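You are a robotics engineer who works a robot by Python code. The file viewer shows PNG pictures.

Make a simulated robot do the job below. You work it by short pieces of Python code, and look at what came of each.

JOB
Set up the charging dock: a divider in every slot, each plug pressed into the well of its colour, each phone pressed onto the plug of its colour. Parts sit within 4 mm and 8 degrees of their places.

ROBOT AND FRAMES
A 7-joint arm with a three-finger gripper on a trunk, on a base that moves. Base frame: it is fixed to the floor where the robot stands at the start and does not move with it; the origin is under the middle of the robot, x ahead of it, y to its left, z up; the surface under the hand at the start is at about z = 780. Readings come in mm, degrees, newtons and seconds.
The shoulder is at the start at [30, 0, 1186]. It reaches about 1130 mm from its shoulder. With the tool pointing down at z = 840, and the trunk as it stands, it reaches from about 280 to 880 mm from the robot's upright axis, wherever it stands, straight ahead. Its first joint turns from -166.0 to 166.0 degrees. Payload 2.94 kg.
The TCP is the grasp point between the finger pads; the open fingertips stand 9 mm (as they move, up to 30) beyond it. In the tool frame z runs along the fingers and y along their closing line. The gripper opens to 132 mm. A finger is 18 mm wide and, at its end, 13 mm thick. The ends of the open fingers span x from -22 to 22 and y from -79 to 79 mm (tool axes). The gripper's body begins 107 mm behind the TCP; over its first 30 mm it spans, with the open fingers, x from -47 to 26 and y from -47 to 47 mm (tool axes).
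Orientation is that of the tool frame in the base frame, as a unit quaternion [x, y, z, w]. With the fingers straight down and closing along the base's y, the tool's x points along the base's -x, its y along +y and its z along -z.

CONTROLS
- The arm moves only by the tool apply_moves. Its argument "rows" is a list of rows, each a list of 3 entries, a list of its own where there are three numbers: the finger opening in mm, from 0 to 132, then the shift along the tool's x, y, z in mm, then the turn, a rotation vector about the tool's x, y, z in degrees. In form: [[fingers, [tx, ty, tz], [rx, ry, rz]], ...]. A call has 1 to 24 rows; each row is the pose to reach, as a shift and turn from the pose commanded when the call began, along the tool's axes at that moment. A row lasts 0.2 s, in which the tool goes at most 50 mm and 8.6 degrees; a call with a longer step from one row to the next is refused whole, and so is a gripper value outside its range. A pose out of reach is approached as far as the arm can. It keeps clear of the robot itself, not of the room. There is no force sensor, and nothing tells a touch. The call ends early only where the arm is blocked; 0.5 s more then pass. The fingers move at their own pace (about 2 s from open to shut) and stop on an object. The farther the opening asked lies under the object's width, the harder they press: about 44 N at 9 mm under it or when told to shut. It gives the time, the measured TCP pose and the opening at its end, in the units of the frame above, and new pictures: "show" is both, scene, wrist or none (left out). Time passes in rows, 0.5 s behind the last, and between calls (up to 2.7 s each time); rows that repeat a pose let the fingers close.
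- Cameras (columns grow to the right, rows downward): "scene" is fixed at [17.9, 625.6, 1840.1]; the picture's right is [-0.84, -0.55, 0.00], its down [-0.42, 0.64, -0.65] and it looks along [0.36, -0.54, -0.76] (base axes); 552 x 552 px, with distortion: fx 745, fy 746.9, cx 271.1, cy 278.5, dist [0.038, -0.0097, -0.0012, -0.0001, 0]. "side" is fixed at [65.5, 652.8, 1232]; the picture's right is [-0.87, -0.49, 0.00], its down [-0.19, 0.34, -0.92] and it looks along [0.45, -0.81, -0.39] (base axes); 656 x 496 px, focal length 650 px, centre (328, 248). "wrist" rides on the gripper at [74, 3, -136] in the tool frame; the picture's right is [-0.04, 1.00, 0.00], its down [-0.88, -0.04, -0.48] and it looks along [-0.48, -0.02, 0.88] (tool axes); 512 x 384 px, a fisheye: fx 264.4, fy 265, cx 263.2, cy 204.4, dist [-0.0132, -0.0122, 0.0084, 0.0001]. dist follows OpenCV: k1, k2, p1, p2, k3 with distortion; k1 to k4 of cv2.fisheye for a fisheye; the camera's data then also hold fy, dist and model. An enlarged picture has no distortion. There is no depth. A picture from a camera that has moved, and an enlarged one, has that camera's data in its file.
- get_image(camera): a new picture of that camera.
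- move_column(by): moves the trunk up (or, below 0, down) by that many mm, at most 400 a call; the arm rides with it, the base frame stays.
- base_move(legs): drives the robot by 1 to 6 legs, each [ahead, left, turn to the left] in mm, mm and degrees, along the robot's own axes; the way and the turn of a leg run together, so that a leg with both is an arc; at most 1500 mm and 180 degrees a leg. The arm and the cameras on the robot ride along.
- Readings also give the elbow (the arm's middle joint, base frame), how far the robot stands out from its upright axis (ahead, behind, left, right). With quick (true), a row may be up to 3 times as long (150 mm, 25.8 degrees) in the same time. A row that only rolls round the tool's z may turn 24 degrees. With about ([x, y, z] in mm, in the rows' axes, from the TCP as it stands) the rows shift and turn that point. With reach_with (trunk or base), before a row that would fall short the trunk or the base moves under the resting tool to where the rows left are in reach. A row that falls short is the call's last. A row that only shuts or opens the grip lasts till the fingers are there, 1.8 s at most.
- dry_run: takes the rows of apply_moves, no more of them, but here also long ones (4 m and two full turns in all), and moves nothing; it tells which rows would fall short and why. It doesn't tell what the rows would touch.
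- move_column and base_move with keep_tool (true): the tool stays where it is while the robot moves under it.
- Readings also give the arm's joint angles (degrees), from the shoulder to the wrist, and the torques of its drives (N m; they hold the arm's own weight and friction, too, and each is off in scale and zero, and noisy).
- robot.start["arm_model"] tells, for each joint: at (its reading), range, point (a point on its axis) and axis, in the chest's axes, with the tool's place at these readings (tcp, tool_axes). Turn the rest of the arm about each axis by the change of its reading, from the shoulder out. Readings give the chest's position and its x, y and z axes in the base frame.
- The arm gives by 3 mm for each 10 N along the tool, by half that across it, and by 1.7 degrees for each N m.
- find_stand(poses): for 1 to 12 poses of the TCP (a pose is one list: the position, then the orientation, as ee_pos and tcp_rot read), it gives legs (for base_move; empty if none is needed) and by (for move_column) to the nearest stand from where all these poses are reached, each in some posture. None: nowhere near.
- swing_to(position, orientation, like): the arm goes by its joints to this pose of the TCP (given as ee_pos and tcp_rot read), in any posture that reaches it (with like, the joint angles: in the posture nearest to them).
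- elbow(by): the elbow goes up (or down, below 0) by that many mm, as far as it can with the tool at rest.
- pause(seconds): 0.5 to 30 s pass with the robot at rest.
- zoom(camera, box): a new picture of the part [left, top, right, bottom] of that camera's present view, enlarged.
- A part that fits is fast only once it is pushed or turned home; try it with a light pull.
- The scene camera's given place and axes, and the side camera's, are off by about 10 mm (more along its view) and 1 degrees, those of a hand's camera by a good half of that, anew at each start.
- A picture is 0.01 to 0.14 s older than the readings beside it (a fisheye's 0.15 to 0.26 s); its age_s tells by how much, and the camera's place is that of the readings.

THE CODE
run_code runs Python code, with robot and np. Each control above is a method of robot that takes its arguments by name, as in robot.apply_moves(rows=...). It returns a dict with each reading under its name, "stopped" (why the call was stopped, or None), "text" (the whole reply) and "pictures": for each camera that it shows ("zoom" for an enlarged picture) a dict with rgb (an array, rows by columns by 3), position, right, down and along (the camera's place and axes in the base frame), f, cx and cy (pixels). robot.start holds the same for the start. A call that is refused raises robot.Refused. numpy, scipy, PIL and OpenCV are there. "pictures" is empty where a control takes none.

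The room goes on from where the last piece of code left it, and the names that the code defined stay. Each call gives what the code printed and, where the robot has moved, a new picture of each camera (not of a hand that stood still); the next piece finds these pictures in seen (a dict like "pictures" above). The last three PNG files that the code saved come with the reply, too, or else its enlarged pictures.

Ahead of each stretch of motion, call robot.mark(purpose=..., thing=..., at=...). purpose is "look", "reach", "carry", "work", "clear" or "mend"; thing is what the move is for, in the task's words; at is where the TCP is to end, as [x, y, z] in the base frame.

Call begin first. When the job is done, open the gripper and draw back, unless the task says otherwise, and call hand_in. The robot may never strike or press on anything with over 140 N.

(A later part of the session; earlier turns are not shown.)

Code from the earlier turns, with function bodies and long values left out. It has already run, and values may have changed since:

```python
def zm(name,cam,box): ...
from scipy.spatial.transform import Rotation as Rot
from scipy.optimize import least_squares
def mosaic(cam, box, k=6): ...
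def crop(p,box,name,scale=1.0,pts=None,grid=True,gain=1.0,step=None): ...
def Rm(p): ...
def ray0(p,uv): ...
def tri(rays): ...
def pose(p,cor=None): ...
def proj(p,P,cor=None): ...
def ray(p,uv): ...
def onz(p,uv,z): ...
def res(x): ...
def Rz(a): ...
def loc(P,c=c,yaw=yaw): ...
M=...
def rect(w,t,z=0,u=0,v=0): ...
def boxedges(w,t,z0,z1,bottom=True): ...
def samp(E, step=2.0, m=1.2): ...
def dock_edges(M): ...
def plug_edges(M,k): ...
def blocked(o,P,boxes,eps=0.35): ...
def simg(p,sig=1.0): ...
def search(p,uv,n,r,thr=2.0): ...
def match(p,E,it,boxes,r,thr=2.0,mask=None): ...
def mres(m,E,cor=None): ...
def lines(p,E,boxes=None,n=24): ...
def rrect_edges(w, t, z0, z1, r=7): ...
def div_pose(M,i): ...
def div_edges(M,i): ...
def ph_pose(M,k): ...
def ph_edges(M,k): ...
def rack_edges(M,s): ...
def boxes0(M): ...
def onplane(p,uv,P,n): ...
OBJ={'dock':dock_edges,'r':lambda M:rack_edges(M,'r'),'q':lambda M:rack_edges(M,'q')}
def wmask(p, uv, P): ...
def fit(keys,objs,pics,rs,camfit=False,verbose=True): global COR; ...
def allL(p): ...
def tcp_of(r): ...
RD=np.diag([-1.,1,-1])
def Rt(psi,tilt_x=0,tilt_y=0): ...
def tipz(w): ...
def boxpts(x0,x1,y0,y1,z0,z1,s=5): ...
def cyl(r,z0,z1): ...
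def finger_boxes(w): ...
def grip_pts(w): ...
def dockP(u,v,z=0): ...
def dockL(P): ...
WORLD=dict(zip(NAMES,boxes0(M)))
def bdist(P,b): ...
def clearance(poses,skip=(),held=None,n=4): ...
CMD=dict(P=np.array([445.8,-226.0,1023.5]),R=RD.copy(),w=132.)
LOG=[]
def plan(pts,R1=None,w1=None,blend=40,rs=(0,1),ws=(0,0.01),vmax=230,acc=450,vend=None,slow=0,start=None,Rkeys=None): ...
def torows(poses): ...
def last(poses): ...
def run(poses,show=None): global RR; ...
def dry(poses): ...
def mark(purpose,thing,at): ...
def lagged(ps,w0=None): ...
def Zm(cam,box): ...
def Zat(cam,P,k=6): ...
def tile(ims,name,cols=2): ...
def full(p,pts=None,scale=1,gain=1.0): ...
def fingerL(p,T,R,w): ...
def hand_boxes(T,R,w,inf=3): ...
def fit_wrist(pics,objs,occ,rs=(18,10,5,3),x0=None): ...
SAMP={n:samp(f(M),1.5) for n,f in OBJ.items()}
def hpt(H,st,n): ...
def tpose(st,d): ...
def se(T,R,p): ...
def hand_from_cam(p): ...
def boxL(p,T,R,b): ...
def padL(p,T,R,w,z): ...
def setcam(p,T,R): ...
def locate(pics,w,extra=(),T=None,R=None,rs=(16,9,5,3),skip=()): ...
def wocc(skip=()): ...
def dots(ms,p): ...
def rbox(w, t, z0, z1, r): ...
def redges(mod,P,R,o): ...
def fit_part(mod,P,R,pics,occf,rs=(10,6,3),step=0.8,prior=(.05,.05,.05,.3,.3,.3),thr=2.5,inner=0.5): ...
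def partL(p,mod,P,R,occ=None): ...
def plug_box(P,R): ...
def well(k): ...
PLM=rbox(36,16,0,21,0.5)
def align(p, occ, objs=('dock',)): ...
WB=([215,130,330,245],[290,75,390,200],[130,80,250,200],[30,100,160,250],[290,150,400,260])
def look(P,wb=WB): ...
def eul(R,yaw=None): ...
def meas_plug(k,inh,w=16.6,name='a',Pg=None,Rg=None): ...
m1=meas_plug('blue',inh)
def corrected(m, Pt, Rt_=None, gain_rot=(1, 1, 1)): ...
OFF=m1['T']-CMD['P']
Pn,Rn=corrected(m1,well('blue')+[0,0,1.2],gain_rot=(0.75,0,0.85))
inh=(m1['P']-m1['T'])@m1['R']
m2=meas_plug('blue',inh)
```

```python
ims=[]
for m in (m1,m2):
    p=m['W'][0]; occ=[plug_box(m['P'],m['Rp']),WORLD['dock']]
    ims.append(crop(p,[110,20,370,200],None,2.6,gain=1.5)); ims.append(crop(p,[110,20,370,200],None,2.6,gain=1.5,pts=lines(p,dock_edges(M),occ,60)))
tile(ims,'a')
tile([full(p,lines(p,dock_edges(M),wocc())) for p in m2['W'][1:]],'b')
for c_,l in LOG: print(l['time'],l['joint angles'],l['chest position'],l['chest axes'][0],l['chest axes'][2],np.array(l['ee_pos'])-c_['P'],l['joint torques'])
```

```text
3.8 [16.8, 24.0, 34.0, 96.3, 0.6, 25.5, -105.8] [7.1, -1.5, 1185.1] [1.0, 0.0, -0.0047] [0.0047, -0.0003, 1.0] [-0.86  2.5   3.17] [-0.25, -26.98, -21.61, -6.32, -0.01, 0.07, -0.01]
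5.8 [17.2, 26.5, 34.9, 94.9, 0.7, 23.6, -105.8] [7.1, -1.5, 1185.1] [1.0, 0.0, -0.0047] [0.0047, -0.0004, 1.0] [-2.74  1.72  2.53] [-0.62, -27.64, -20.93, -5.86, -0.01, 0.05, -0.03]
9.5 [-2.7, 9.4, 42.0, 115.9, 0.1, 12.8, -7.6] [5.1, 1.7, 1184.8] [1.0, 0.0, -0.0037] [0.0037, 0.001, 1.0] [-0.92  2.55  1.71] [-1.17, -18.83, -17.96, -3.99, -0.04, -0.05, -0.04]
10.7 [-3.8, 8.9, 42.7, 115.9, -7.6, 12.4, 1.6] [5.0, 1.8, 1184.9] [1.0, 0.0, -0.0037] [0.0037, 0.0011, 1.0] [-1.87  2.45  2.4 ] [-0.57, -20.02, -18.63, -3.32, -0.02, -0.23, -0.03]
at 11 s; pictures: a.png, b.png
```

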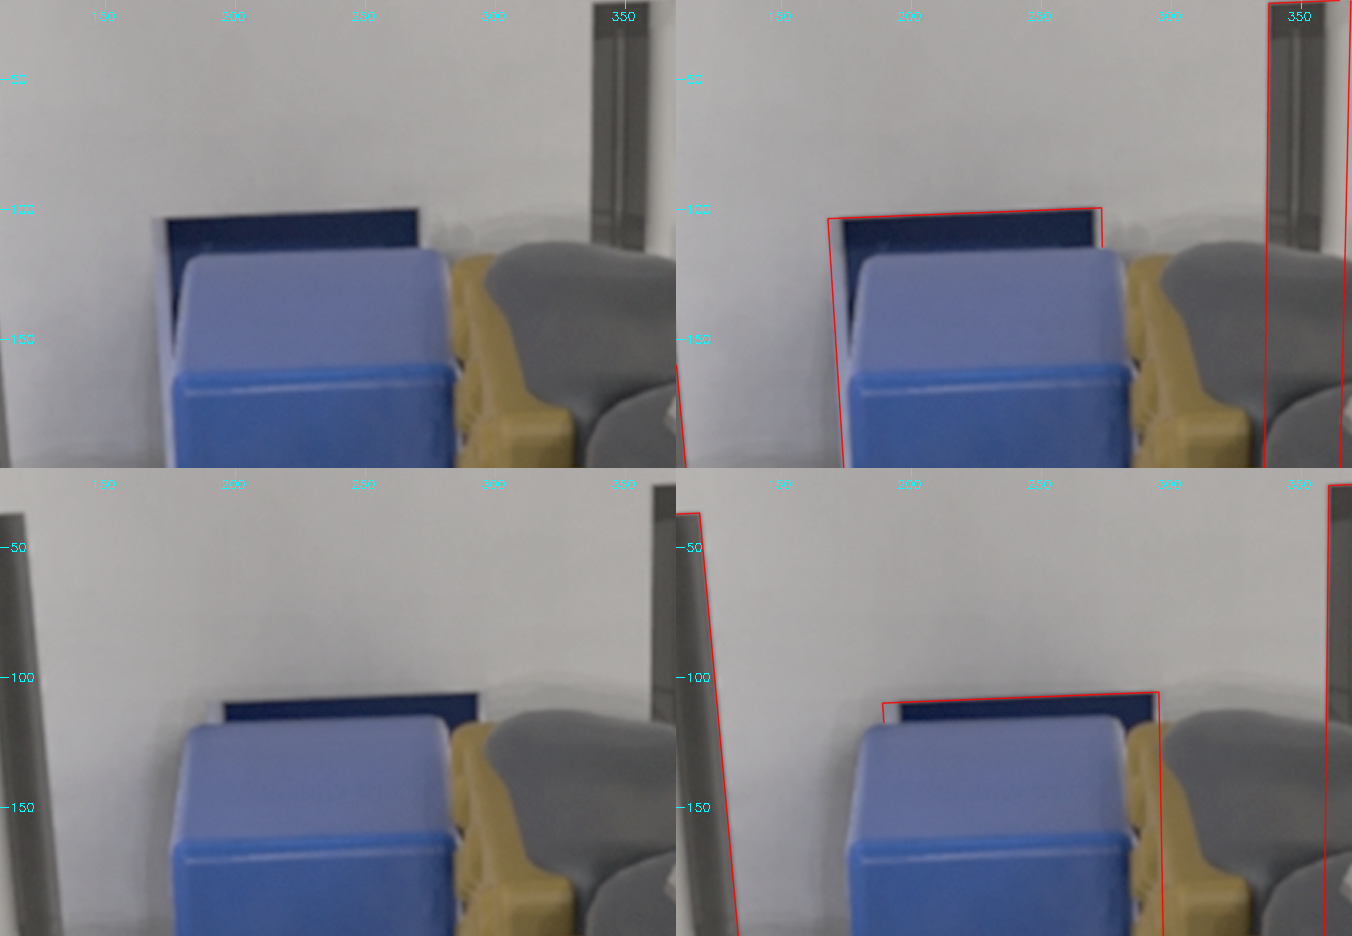

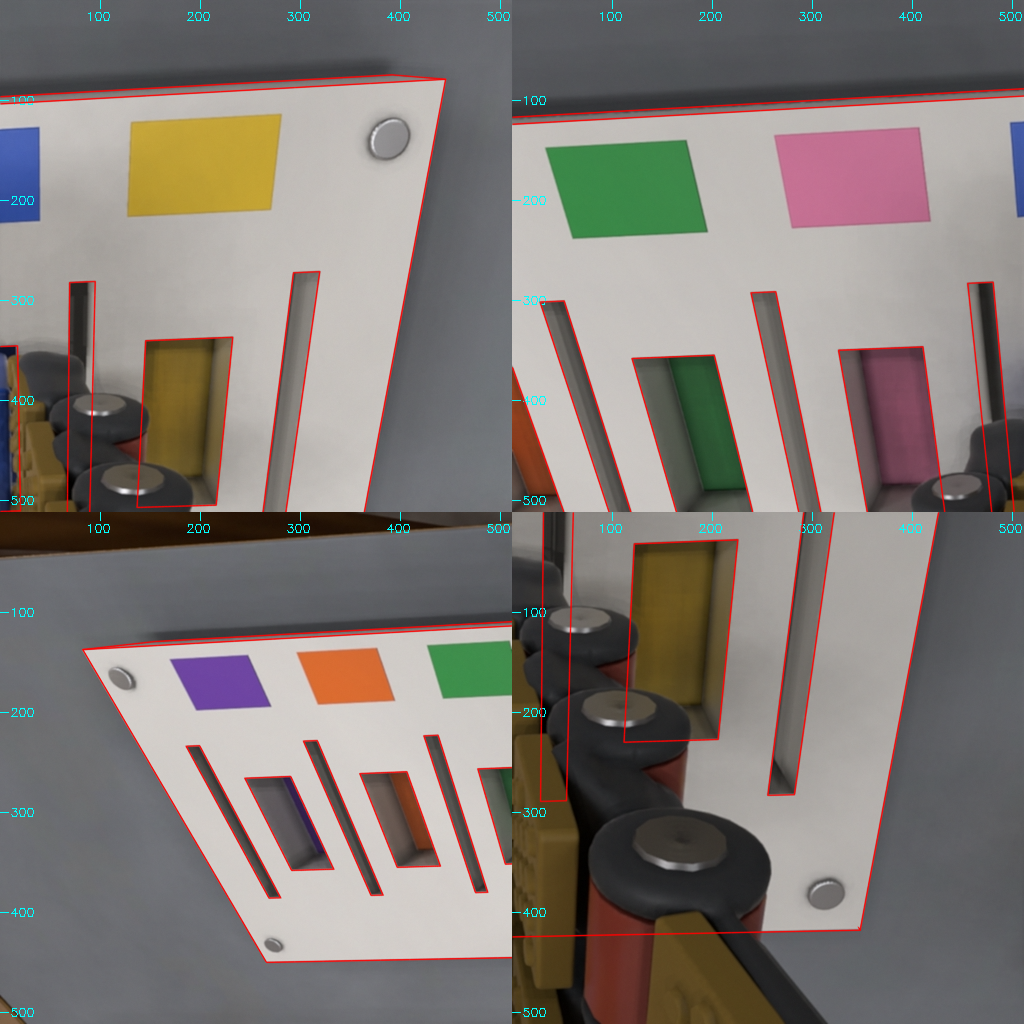

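```python
r=robot.pause(seconds=0.5); print(r['time'],r['ee_pos'],r['joint angles'])
PLM=rbox(36,16,0,21,1.0)
m2=meas_plug('blue',inh)
```

```text
11.2 [400.3, 17.5, 849.3] [-3.8, 9.0, 42.6, 115.8, -7.5, 12.4, 1.5]
hand [400.91  18.07 848.97] off [-1.07  2.92  2.07] rot [-0.45  0.08  0.24] n 1552 med 0.35
align [array([0.13, 0.06]), array([-0.05,  0.03])]
plug in well frame [-0.74 -1.01  0.95] rot [-0.73  0.06 -0.07] [('scene', 15, 0.75), ('side', 90, 0.25), ('w', 167, 1.03)] in hand [-0.49  0.16 45.05]
at 11 s; pictures: scene, wrist, side, a.png
```

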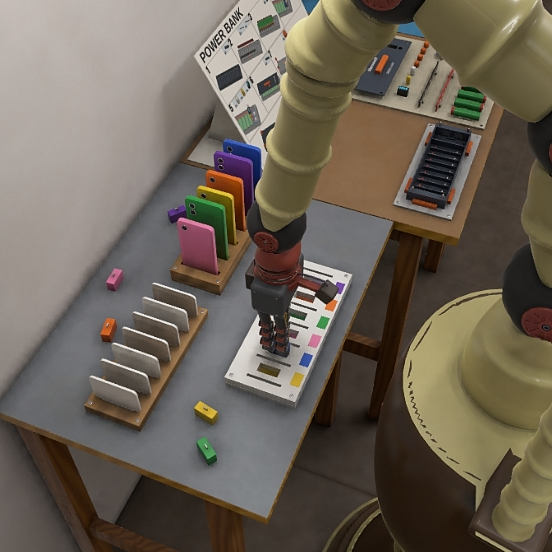

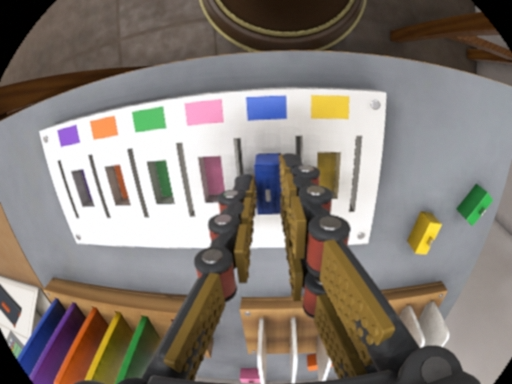

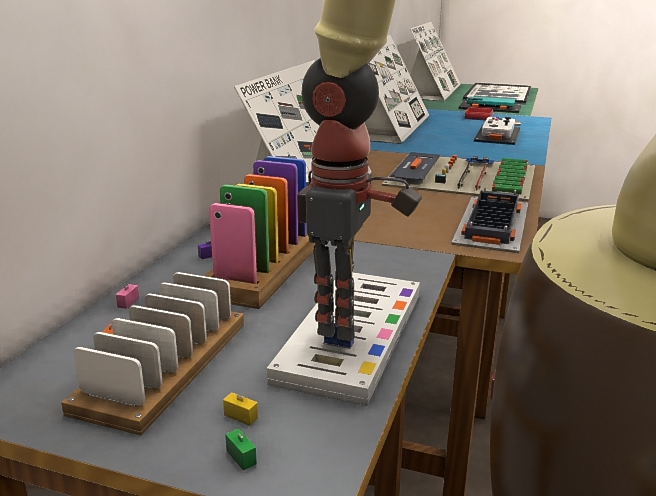

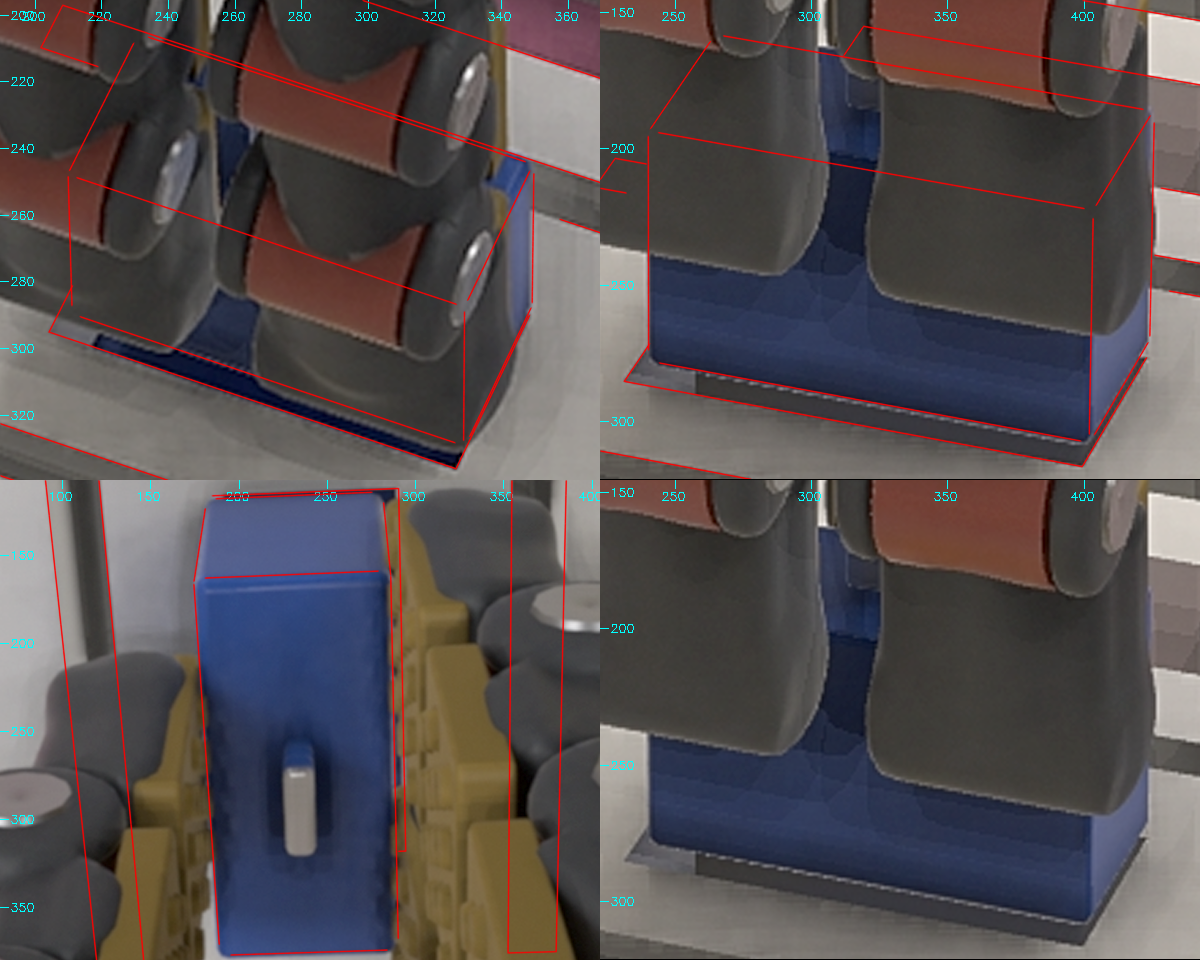

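```python
OFF=m2['T']-CMD['P']; inh=(m2['P']-m2['T'])@m2['R']
Pn,Rn=corrected(m2,well('blue')+[0,0,0.6],gain_rot=(0,0,0))
print(Pn-CMD['P'])
r=run([(Pn,Rn,CMD['w'])]*3)
m3=meas_plug('blue',inh)
```

```text
[ 0.56  1.12 -0.35]
t=11.9 n=3 pos [400.5  18.1 849.3] err [-2.03  1.83  2.75] rot err [-0.32 -0.01  0.15] w 16.2 stopped None
hand [401.1   18.36 848.45] off [-1.43  2.09  1.9 ] rot [-0.45  0.08  0.22] n 1551 med 0.35
align [array([0.13, 0.06]), array([-0.05,  0.03])]
plug in well frame [-0.39 -0.63  0.77] rot [-0.69 -0.32  0.35] [('scene', 14, 0.48), ('side', 80, 0.12), ('w', 159, 0.6)] in hand [-0.6   0.28 44.71]
at 12 s; pictures: scene, wrist, side, a.png
```

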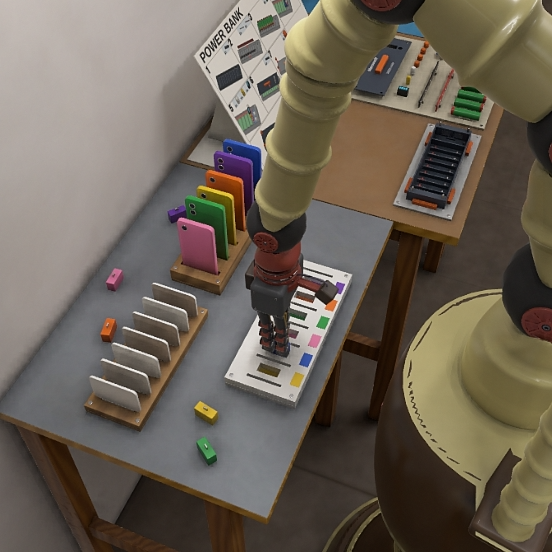

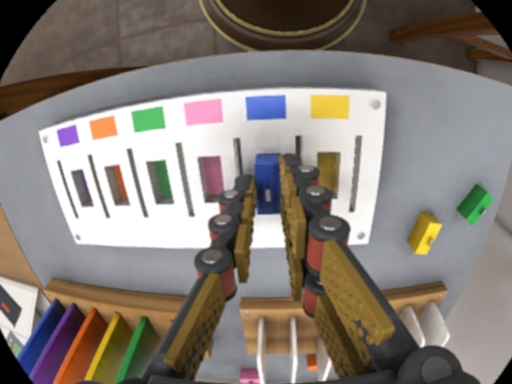

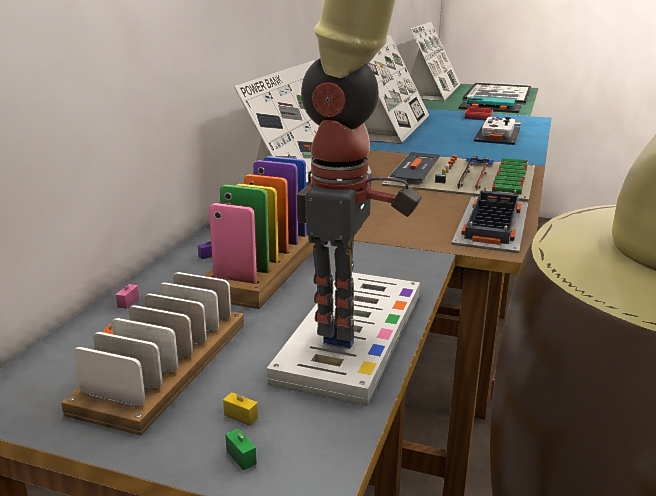

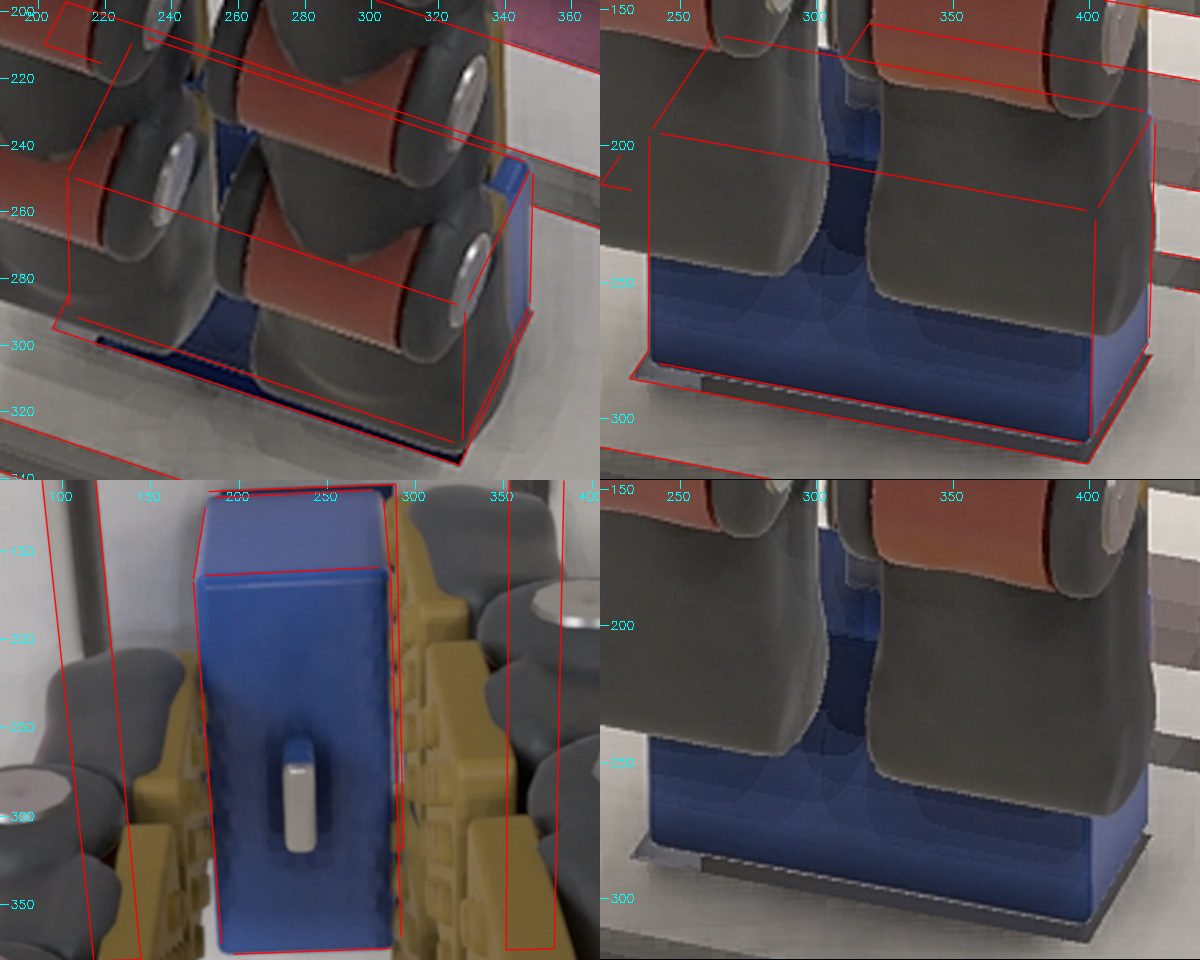

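```python
r=robot.pause(seconds=0.5); print(r['time'],r['ee_pos'],r['joint angles'])
m3=meas_plug('blue',inh)
```

```text
12.4 [400.5, 18.0, 849.3] [-3.9, 9.0, 42.6, 115.8, -7.5, 12.4, 1.5]
hand [401.1   18.63 849.03] off [-1.43  2.36  2.48] rot [-0.45  0.07  0.24] n 1549 med 0.35
align [array([0.13, 0.06]), array([-0.05,  0.03])]
plug in well frame [-0.41 -0.5   0.96] rot [-0.76  0.03 -0.07] [('scene', 15, 0.21), ('side', 82, 0.24), ('w', 167, 0.75)] in hand [-0.53  0.16 45.09]
at 12 s; pictures: scene, wrist, side, a.png
```

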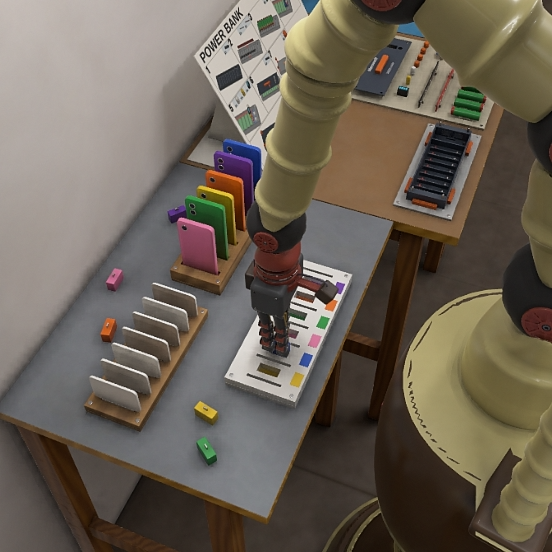

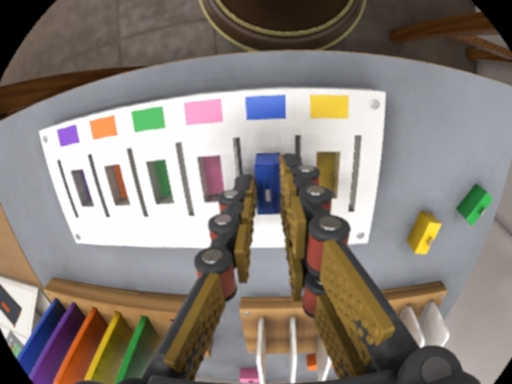

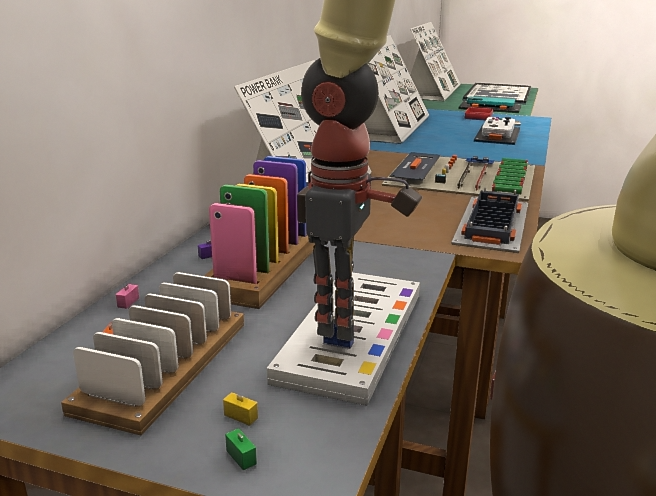

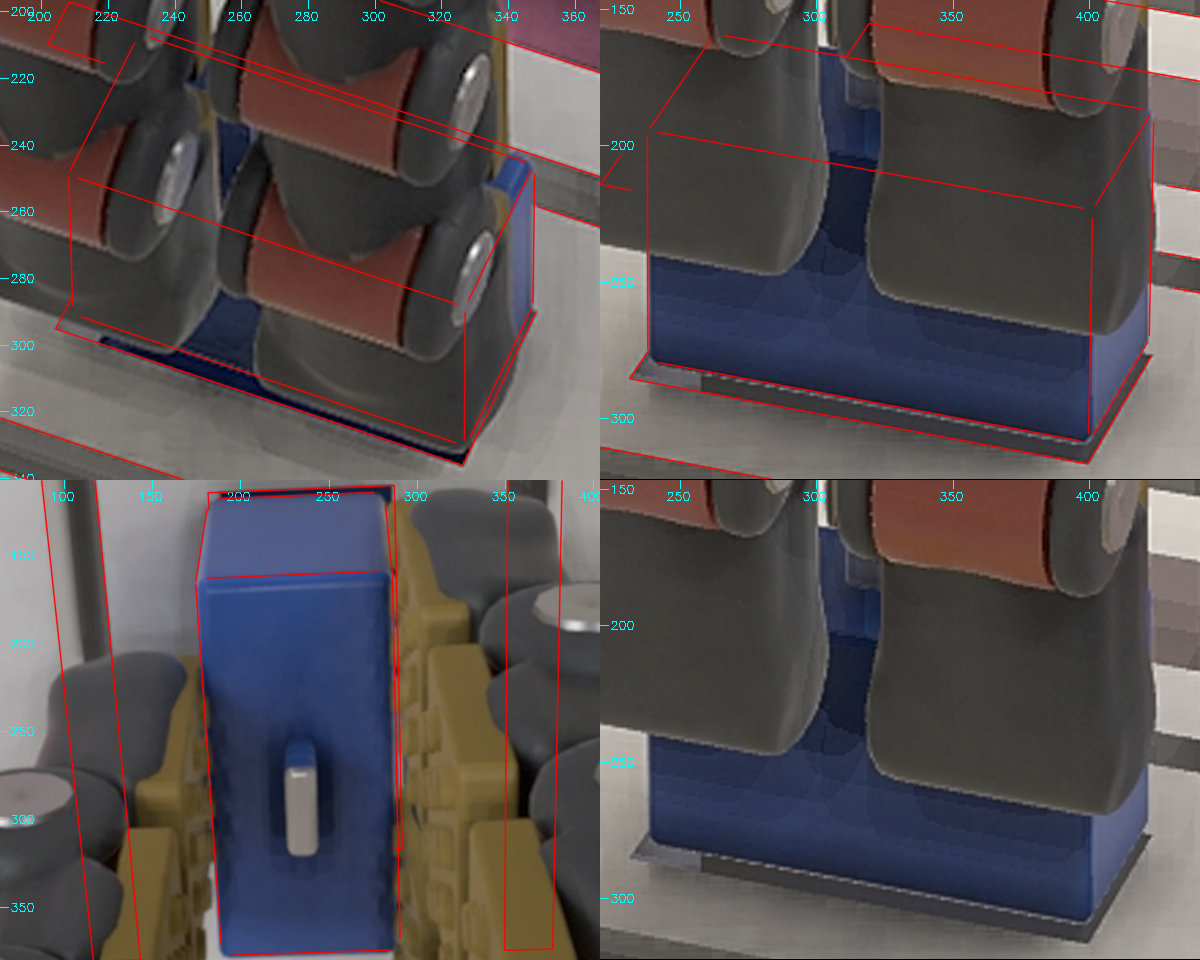

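```python
def settle():
    global RR
    RR=robot.pause(seconds=0.5); LOG.append((dict(CMD),{k:v for k,v in RR.items() if k!='pictures'}))
    print('rest',RR['time'],'pos',RR['ee_pos'],'err',np.array(RR['ee_pos'])-CMD['P'],'w',RR['width'],'q',RR['joint angles'],'tau',RR['joint torques']); return RR
OFF=m3['T']-CMD['P']; inh=(m3['P']-m3['T'])@m3['R']
Pn,Rn=corrected(m3,well('blue')+[0,0,0.5],gain_rot=(0,0,0))
r=run([(Pn,Rn,6),(Pn-[0,0,1.5],Rn,6),(Pn-[0,0,3.5],Rn,6),(Pn-[0,0,5.5],Rn,6)]); settle()
m4=meas_plug('blue',inh)
```

```text
t=13.4 n=4 pos [401.1  20.1 845.6] err [-1.75  3.27  5.02] rot err [-0.23  0.35  0.15] w 16.2 stopped None
rest 13.9 pos [401.0, 20.1, 845.5] err [-1.85  3.27  4.92] w 16.2 q [-4.1, 9.5, 43.0, 115.3, -8.1, 12.1, 2.3] tau [-0.93, -19.0, -18.73, -4.44, 0.12, -0.33, -0.05]
hand [401.35  19.48 844.54] off [-1.5   2.66  3.96] rot [-0.51  0.12  0.2 ] n 1520 med 0.35
align [array([0.12, 0.07]), array([-0.05,  0.03])]
plug in well frame [ 0.1   0.27 -3.13] rot [-0.81 -0.53 -0.05] [('scene', 8, 0.22), ('side', 30, 0.91), ('w', 146, 0.67)] in hand [-0.69  0.16 44.7 ]
at 14 s; pictures: scene, wrist, side, a.png
```

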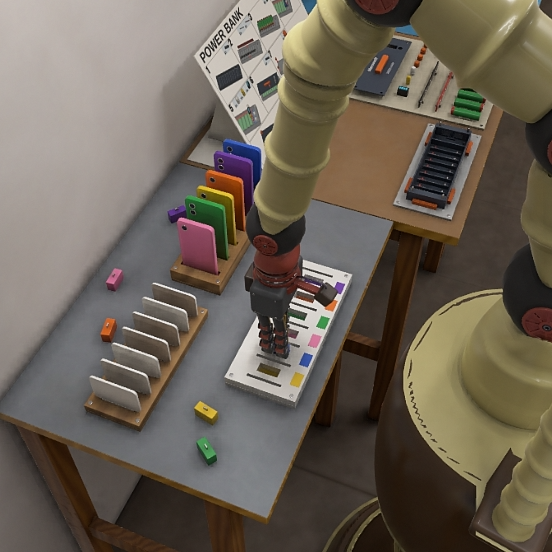

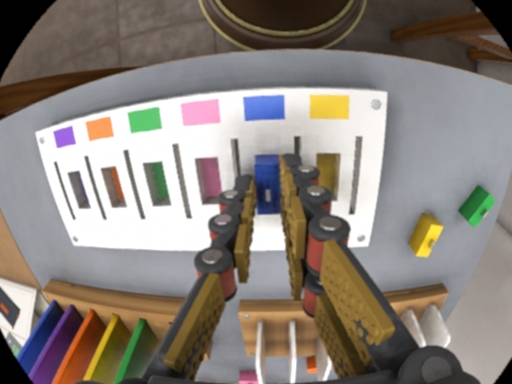

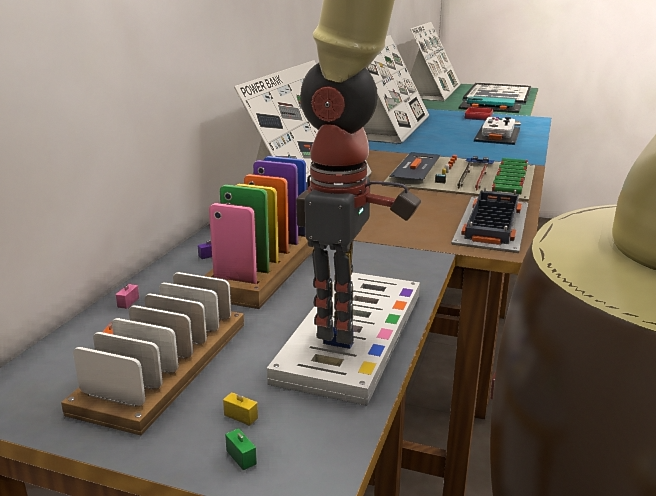

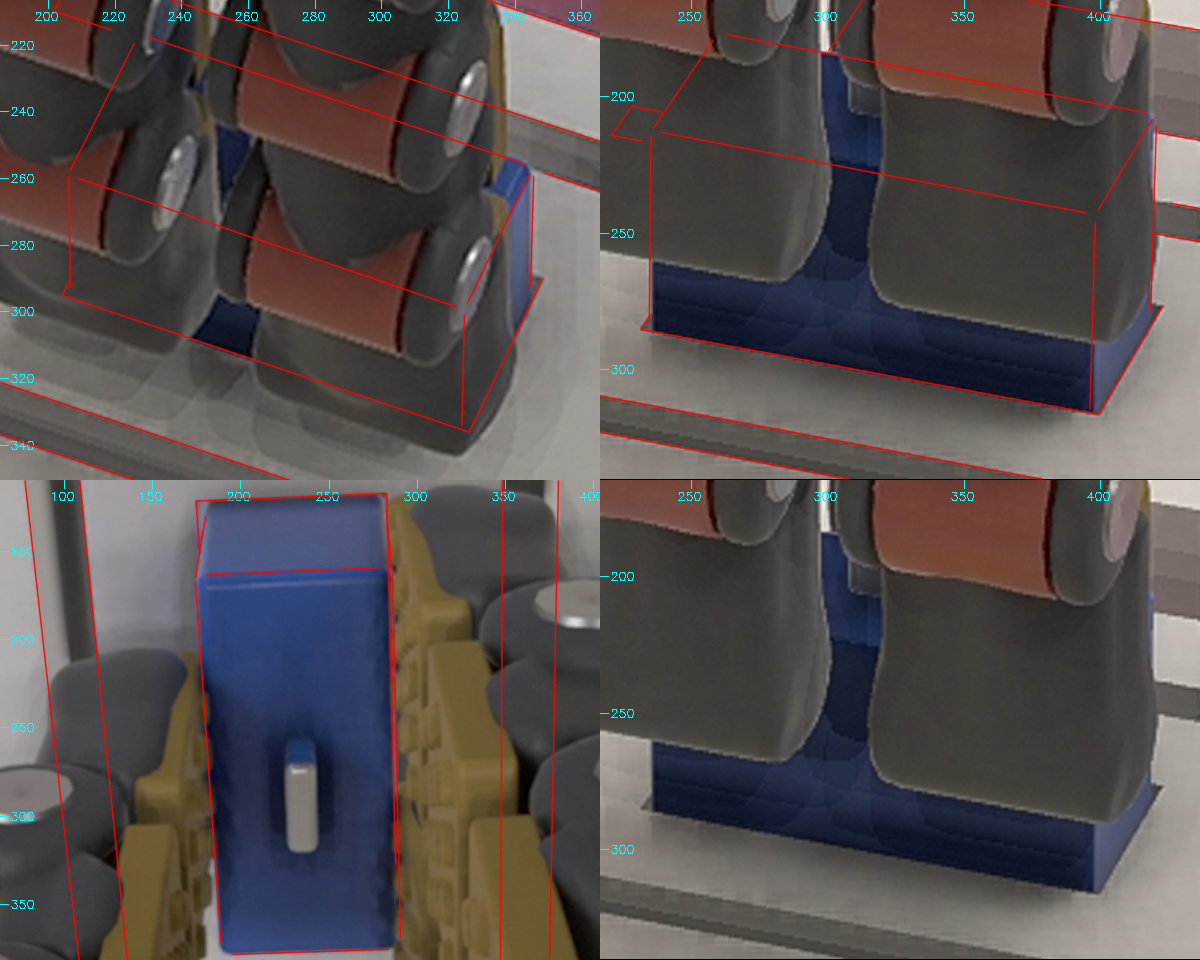

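```python
Pn=CMD['P'].copy()
r=run([(Pn-[0,0,d],CMD['R'],6) for d in (4,8,11,13,15)]); settle()
OFF=np.array([-1.5,2.6,7.5])
m5=meas_plug('blue',inh)
```

```text
t=15.1 n=5 pos [401.1  18.5 834.4] err [-1.75  1.67  8.82] rot err [0.   0.25 0.26] w 16.2 stopped None
rest 15.6 pos [401.1, 18.5, 834.4] err [-1.75  1.67  8.82] w 16.2 q [-3.8, 11.1, 43.5, 114.4, -7.5, 11.0, 1.4] tau [0.37, -15.26, -15.2, -4.54, -0.07, -1.06, -0.13]
hand [401.3   19.15 834.38] off [-1.54  2.32  8.8 ] rot [-0.27  0.09  0.29] n 1441 med 0.37
align [array([0.13, 0.06]), array([-0.05,  0.03])]
plug in well frame [  0.42   0.34 -13.9 ] rot [ 0.32 -0.86  0.44] [('side', 5, 0.23), ('w', 113, 0.74)] in hand [-1.05  0.38 45.29]
at 16 s; pictures: scene, wrist, side, a.png
```

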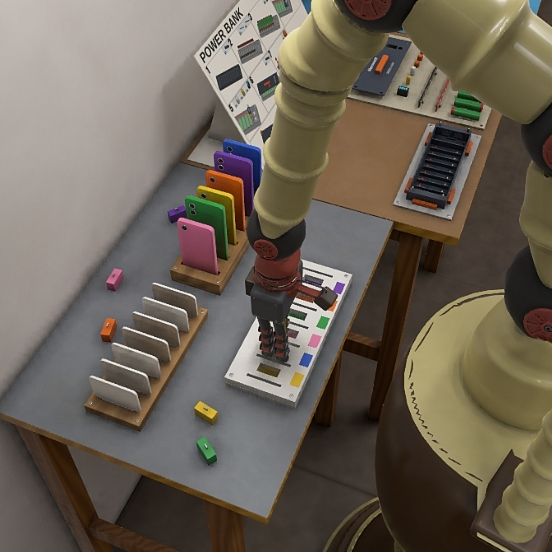

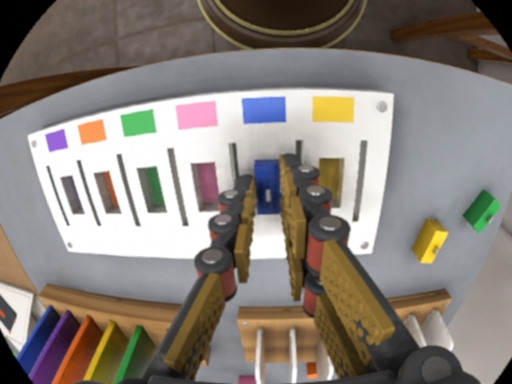

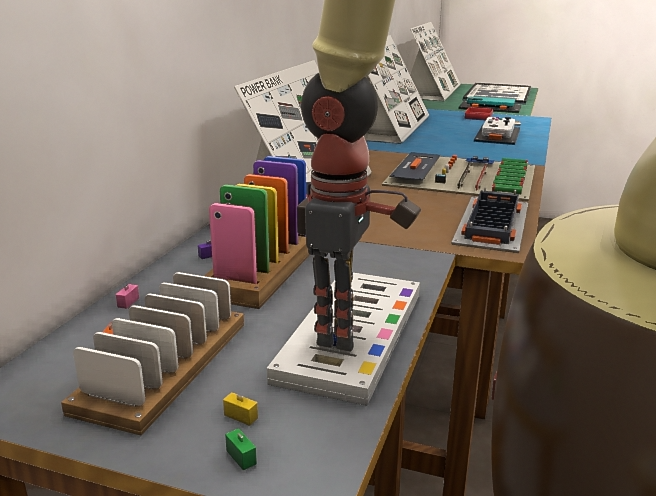

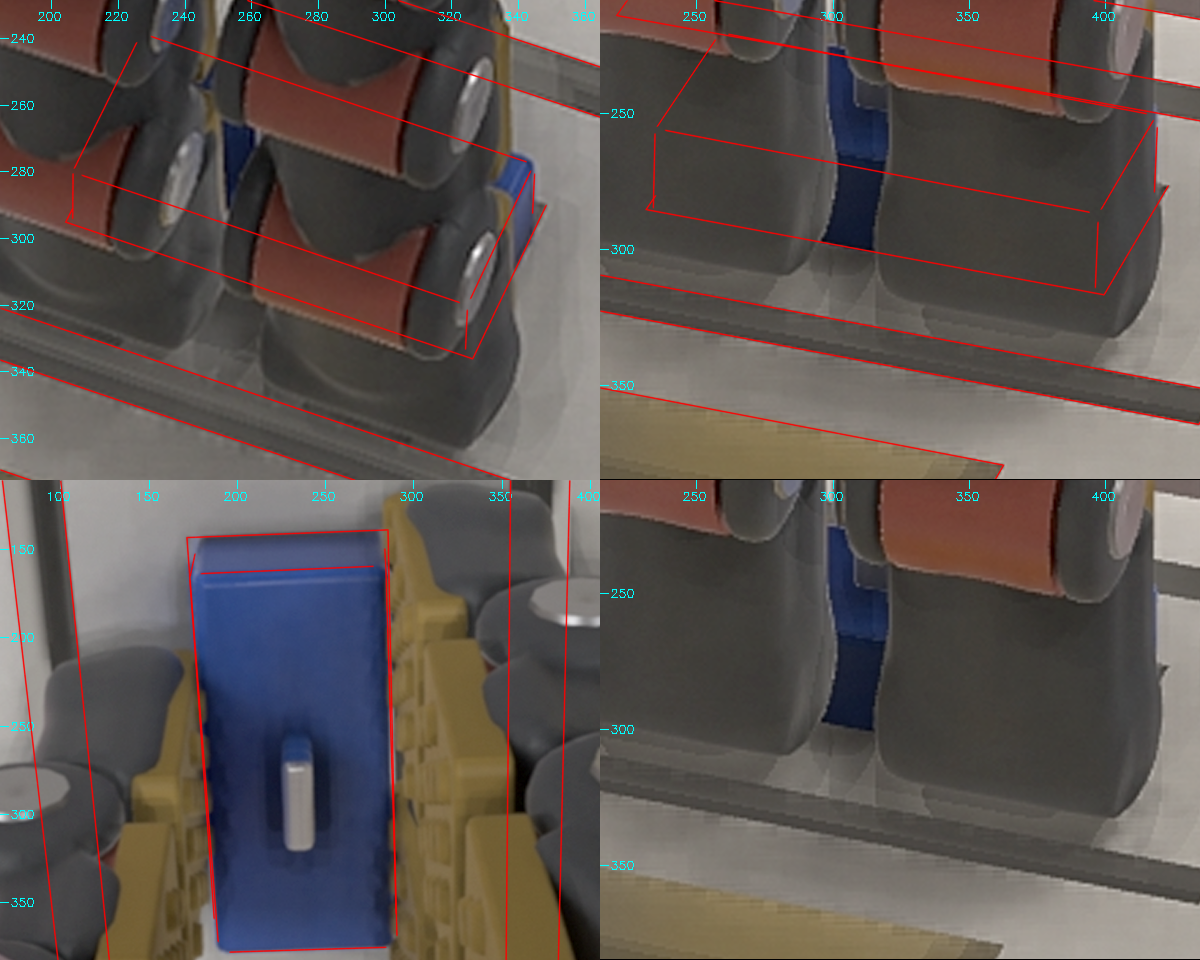

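```python
Pn=CMD['P'].copy()
r=run([(Pn-[0,0,d],CMD['R'],6) for d in (2,4,5.5)]); settle()
OFF=np.array([-1.5,2.3,13.3])
m6=meas_plug('blue',inh)
tile([crop(m['A'][1],[270,220,350,320],None,6,gain=1.5) for m in (m5,m6)],'b')
```

```text
t=16.4 n=3 pos [401.1  18.5 834.2] err [-1.75  1.67 14.12] rot err [0.01 0.14 0.26] w 16.2 stopped None
rest 16.9 pos [401.1, 18.5, 834.2] err [-1.75  1.67 14.12] w 16.2 q [-3.9, 11.3, 43.5, 114.2, -7.7, 11.1, 1.7] tau [0.12, -10.55, -11.69, -4.49, 0.1, -1.97, -0.07]
hand [401.28  19.19 834.17] off [-1.57  2.36 14.09] rot [-0.31  0.03  0.25] n 1437 med 0.37
align [array([0.13, 0.06]), array([-0.05,  0.03])]
plug in well frame [  0.44   0.34 -14.1 ] rot [ 0.26 -0.94  0.46] [('side', 5, 0.13), ('w', 111, 0.75)] in hand [-1.06  0.38 45.29]
at 17 s; pictures: scene, wrist, side, a.png, b.png
```

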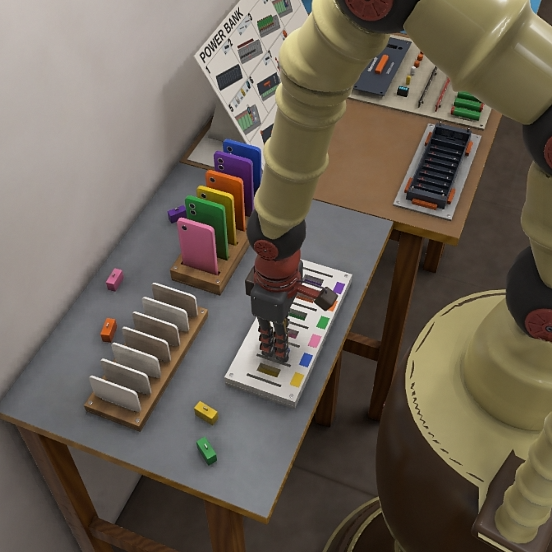

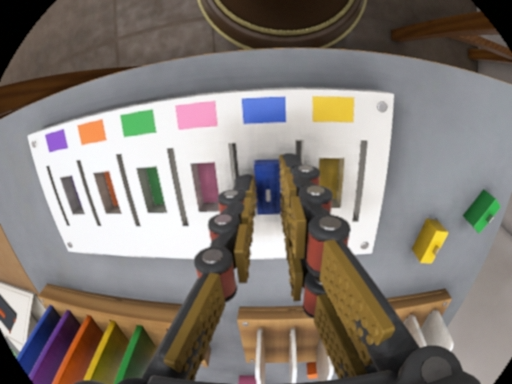

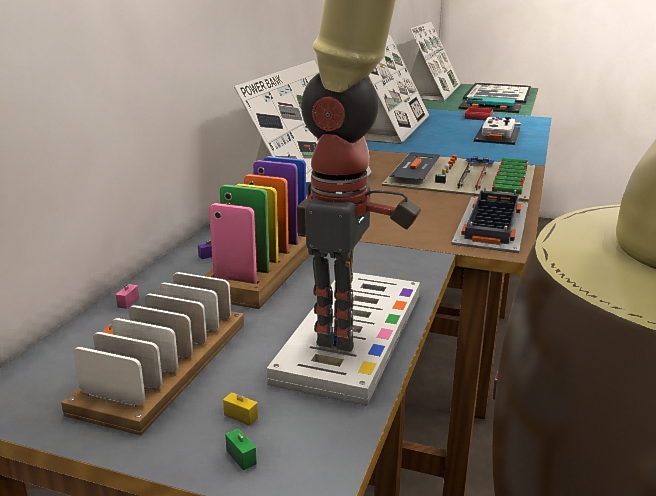

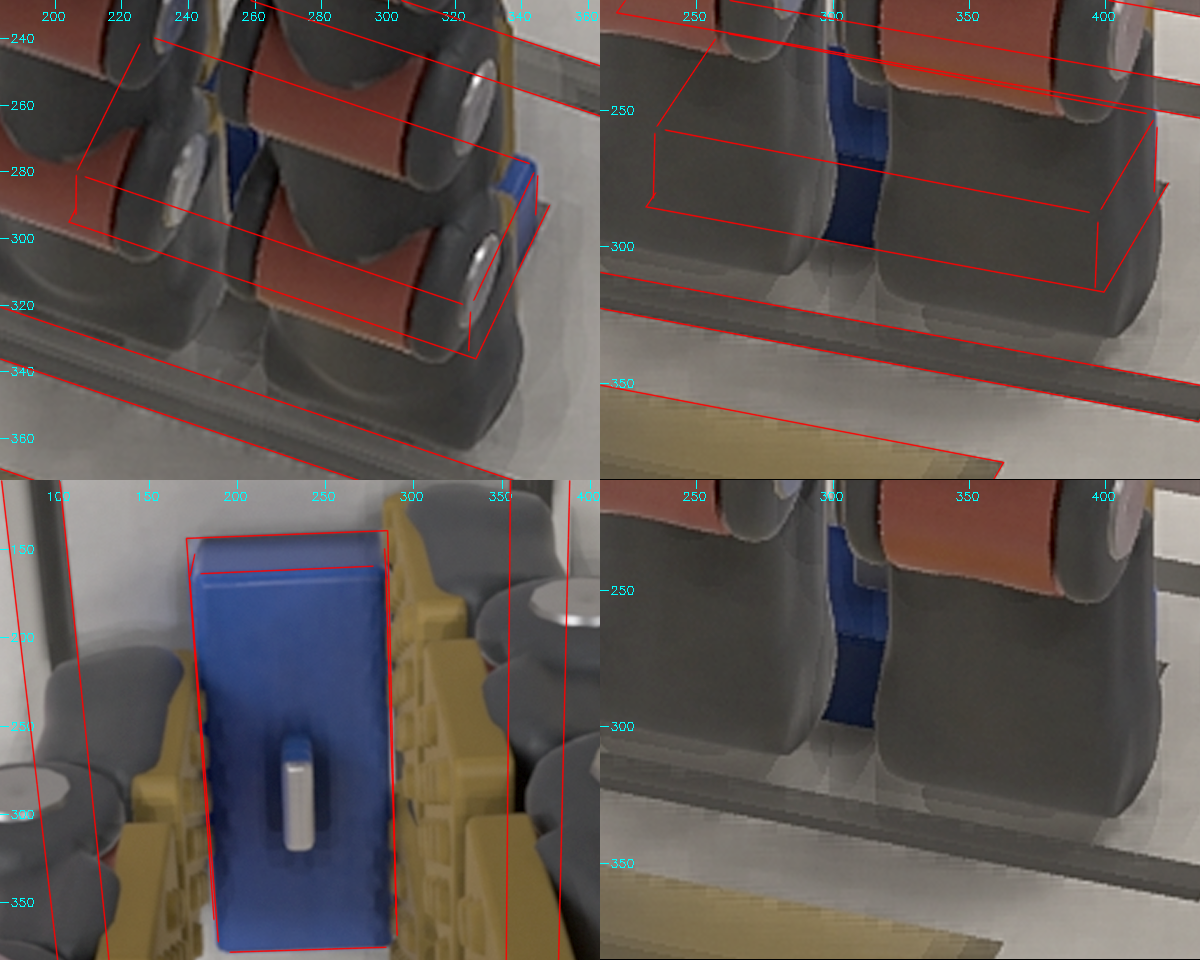

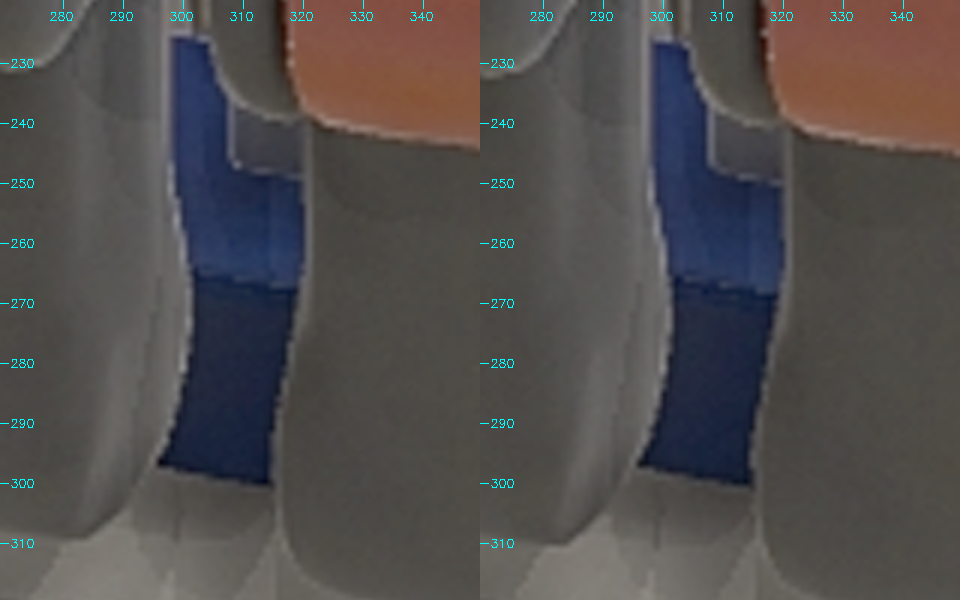

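```python
Pn=CMD['P'].copy()
r=run([(np.r_[Pn[:2],z],CMD['R'],6) for z in (826,832,834.5,836.3)]); settle()
OFF=np.array([-1.5,2.3,-1.])
m7=meas_plug('blue',inh)
tile([crop(m['A'][1],[270,220,350,320],None,6,gain=1.5) for m in (m6,m7)],'b')
```

```text
t=17.9 n=4 pos [401.1  18.5 834.7] err [-1.75  1.67 -1.6 ] rot err [0.   0.25 0.38] w 16.2 stopped None
rest 18.4 pos [401.0, 18.5, 834.9] err [-1.85  1.67 -1.4 ] w 16.2 q [-3.7, 10.5, 43.6, 114.9, -7.3, 10.8, 1.1] tau [0.67, -23.84, -21.3, -4.35, -0.1, 0.33, -0.06]
hand [401.29  19.11 834.9 ] off [-1.56  2.28 -1.4 ] rot [-0.23  0.12  0.31] n 1444 med 0.37
align [array([0.13, 0.06]), array([-0.05,  0.03])]
plug in well frame [  0.45   0.36 -13.47] rot [ 0.41 -0.94  0.38] [('side', 3, 0.06), ('w', 113, 0.61)] in hand [-1.13  0.4  45.39]
at 18 s; pictures: scene, wrist, side, a.png, b.png
```

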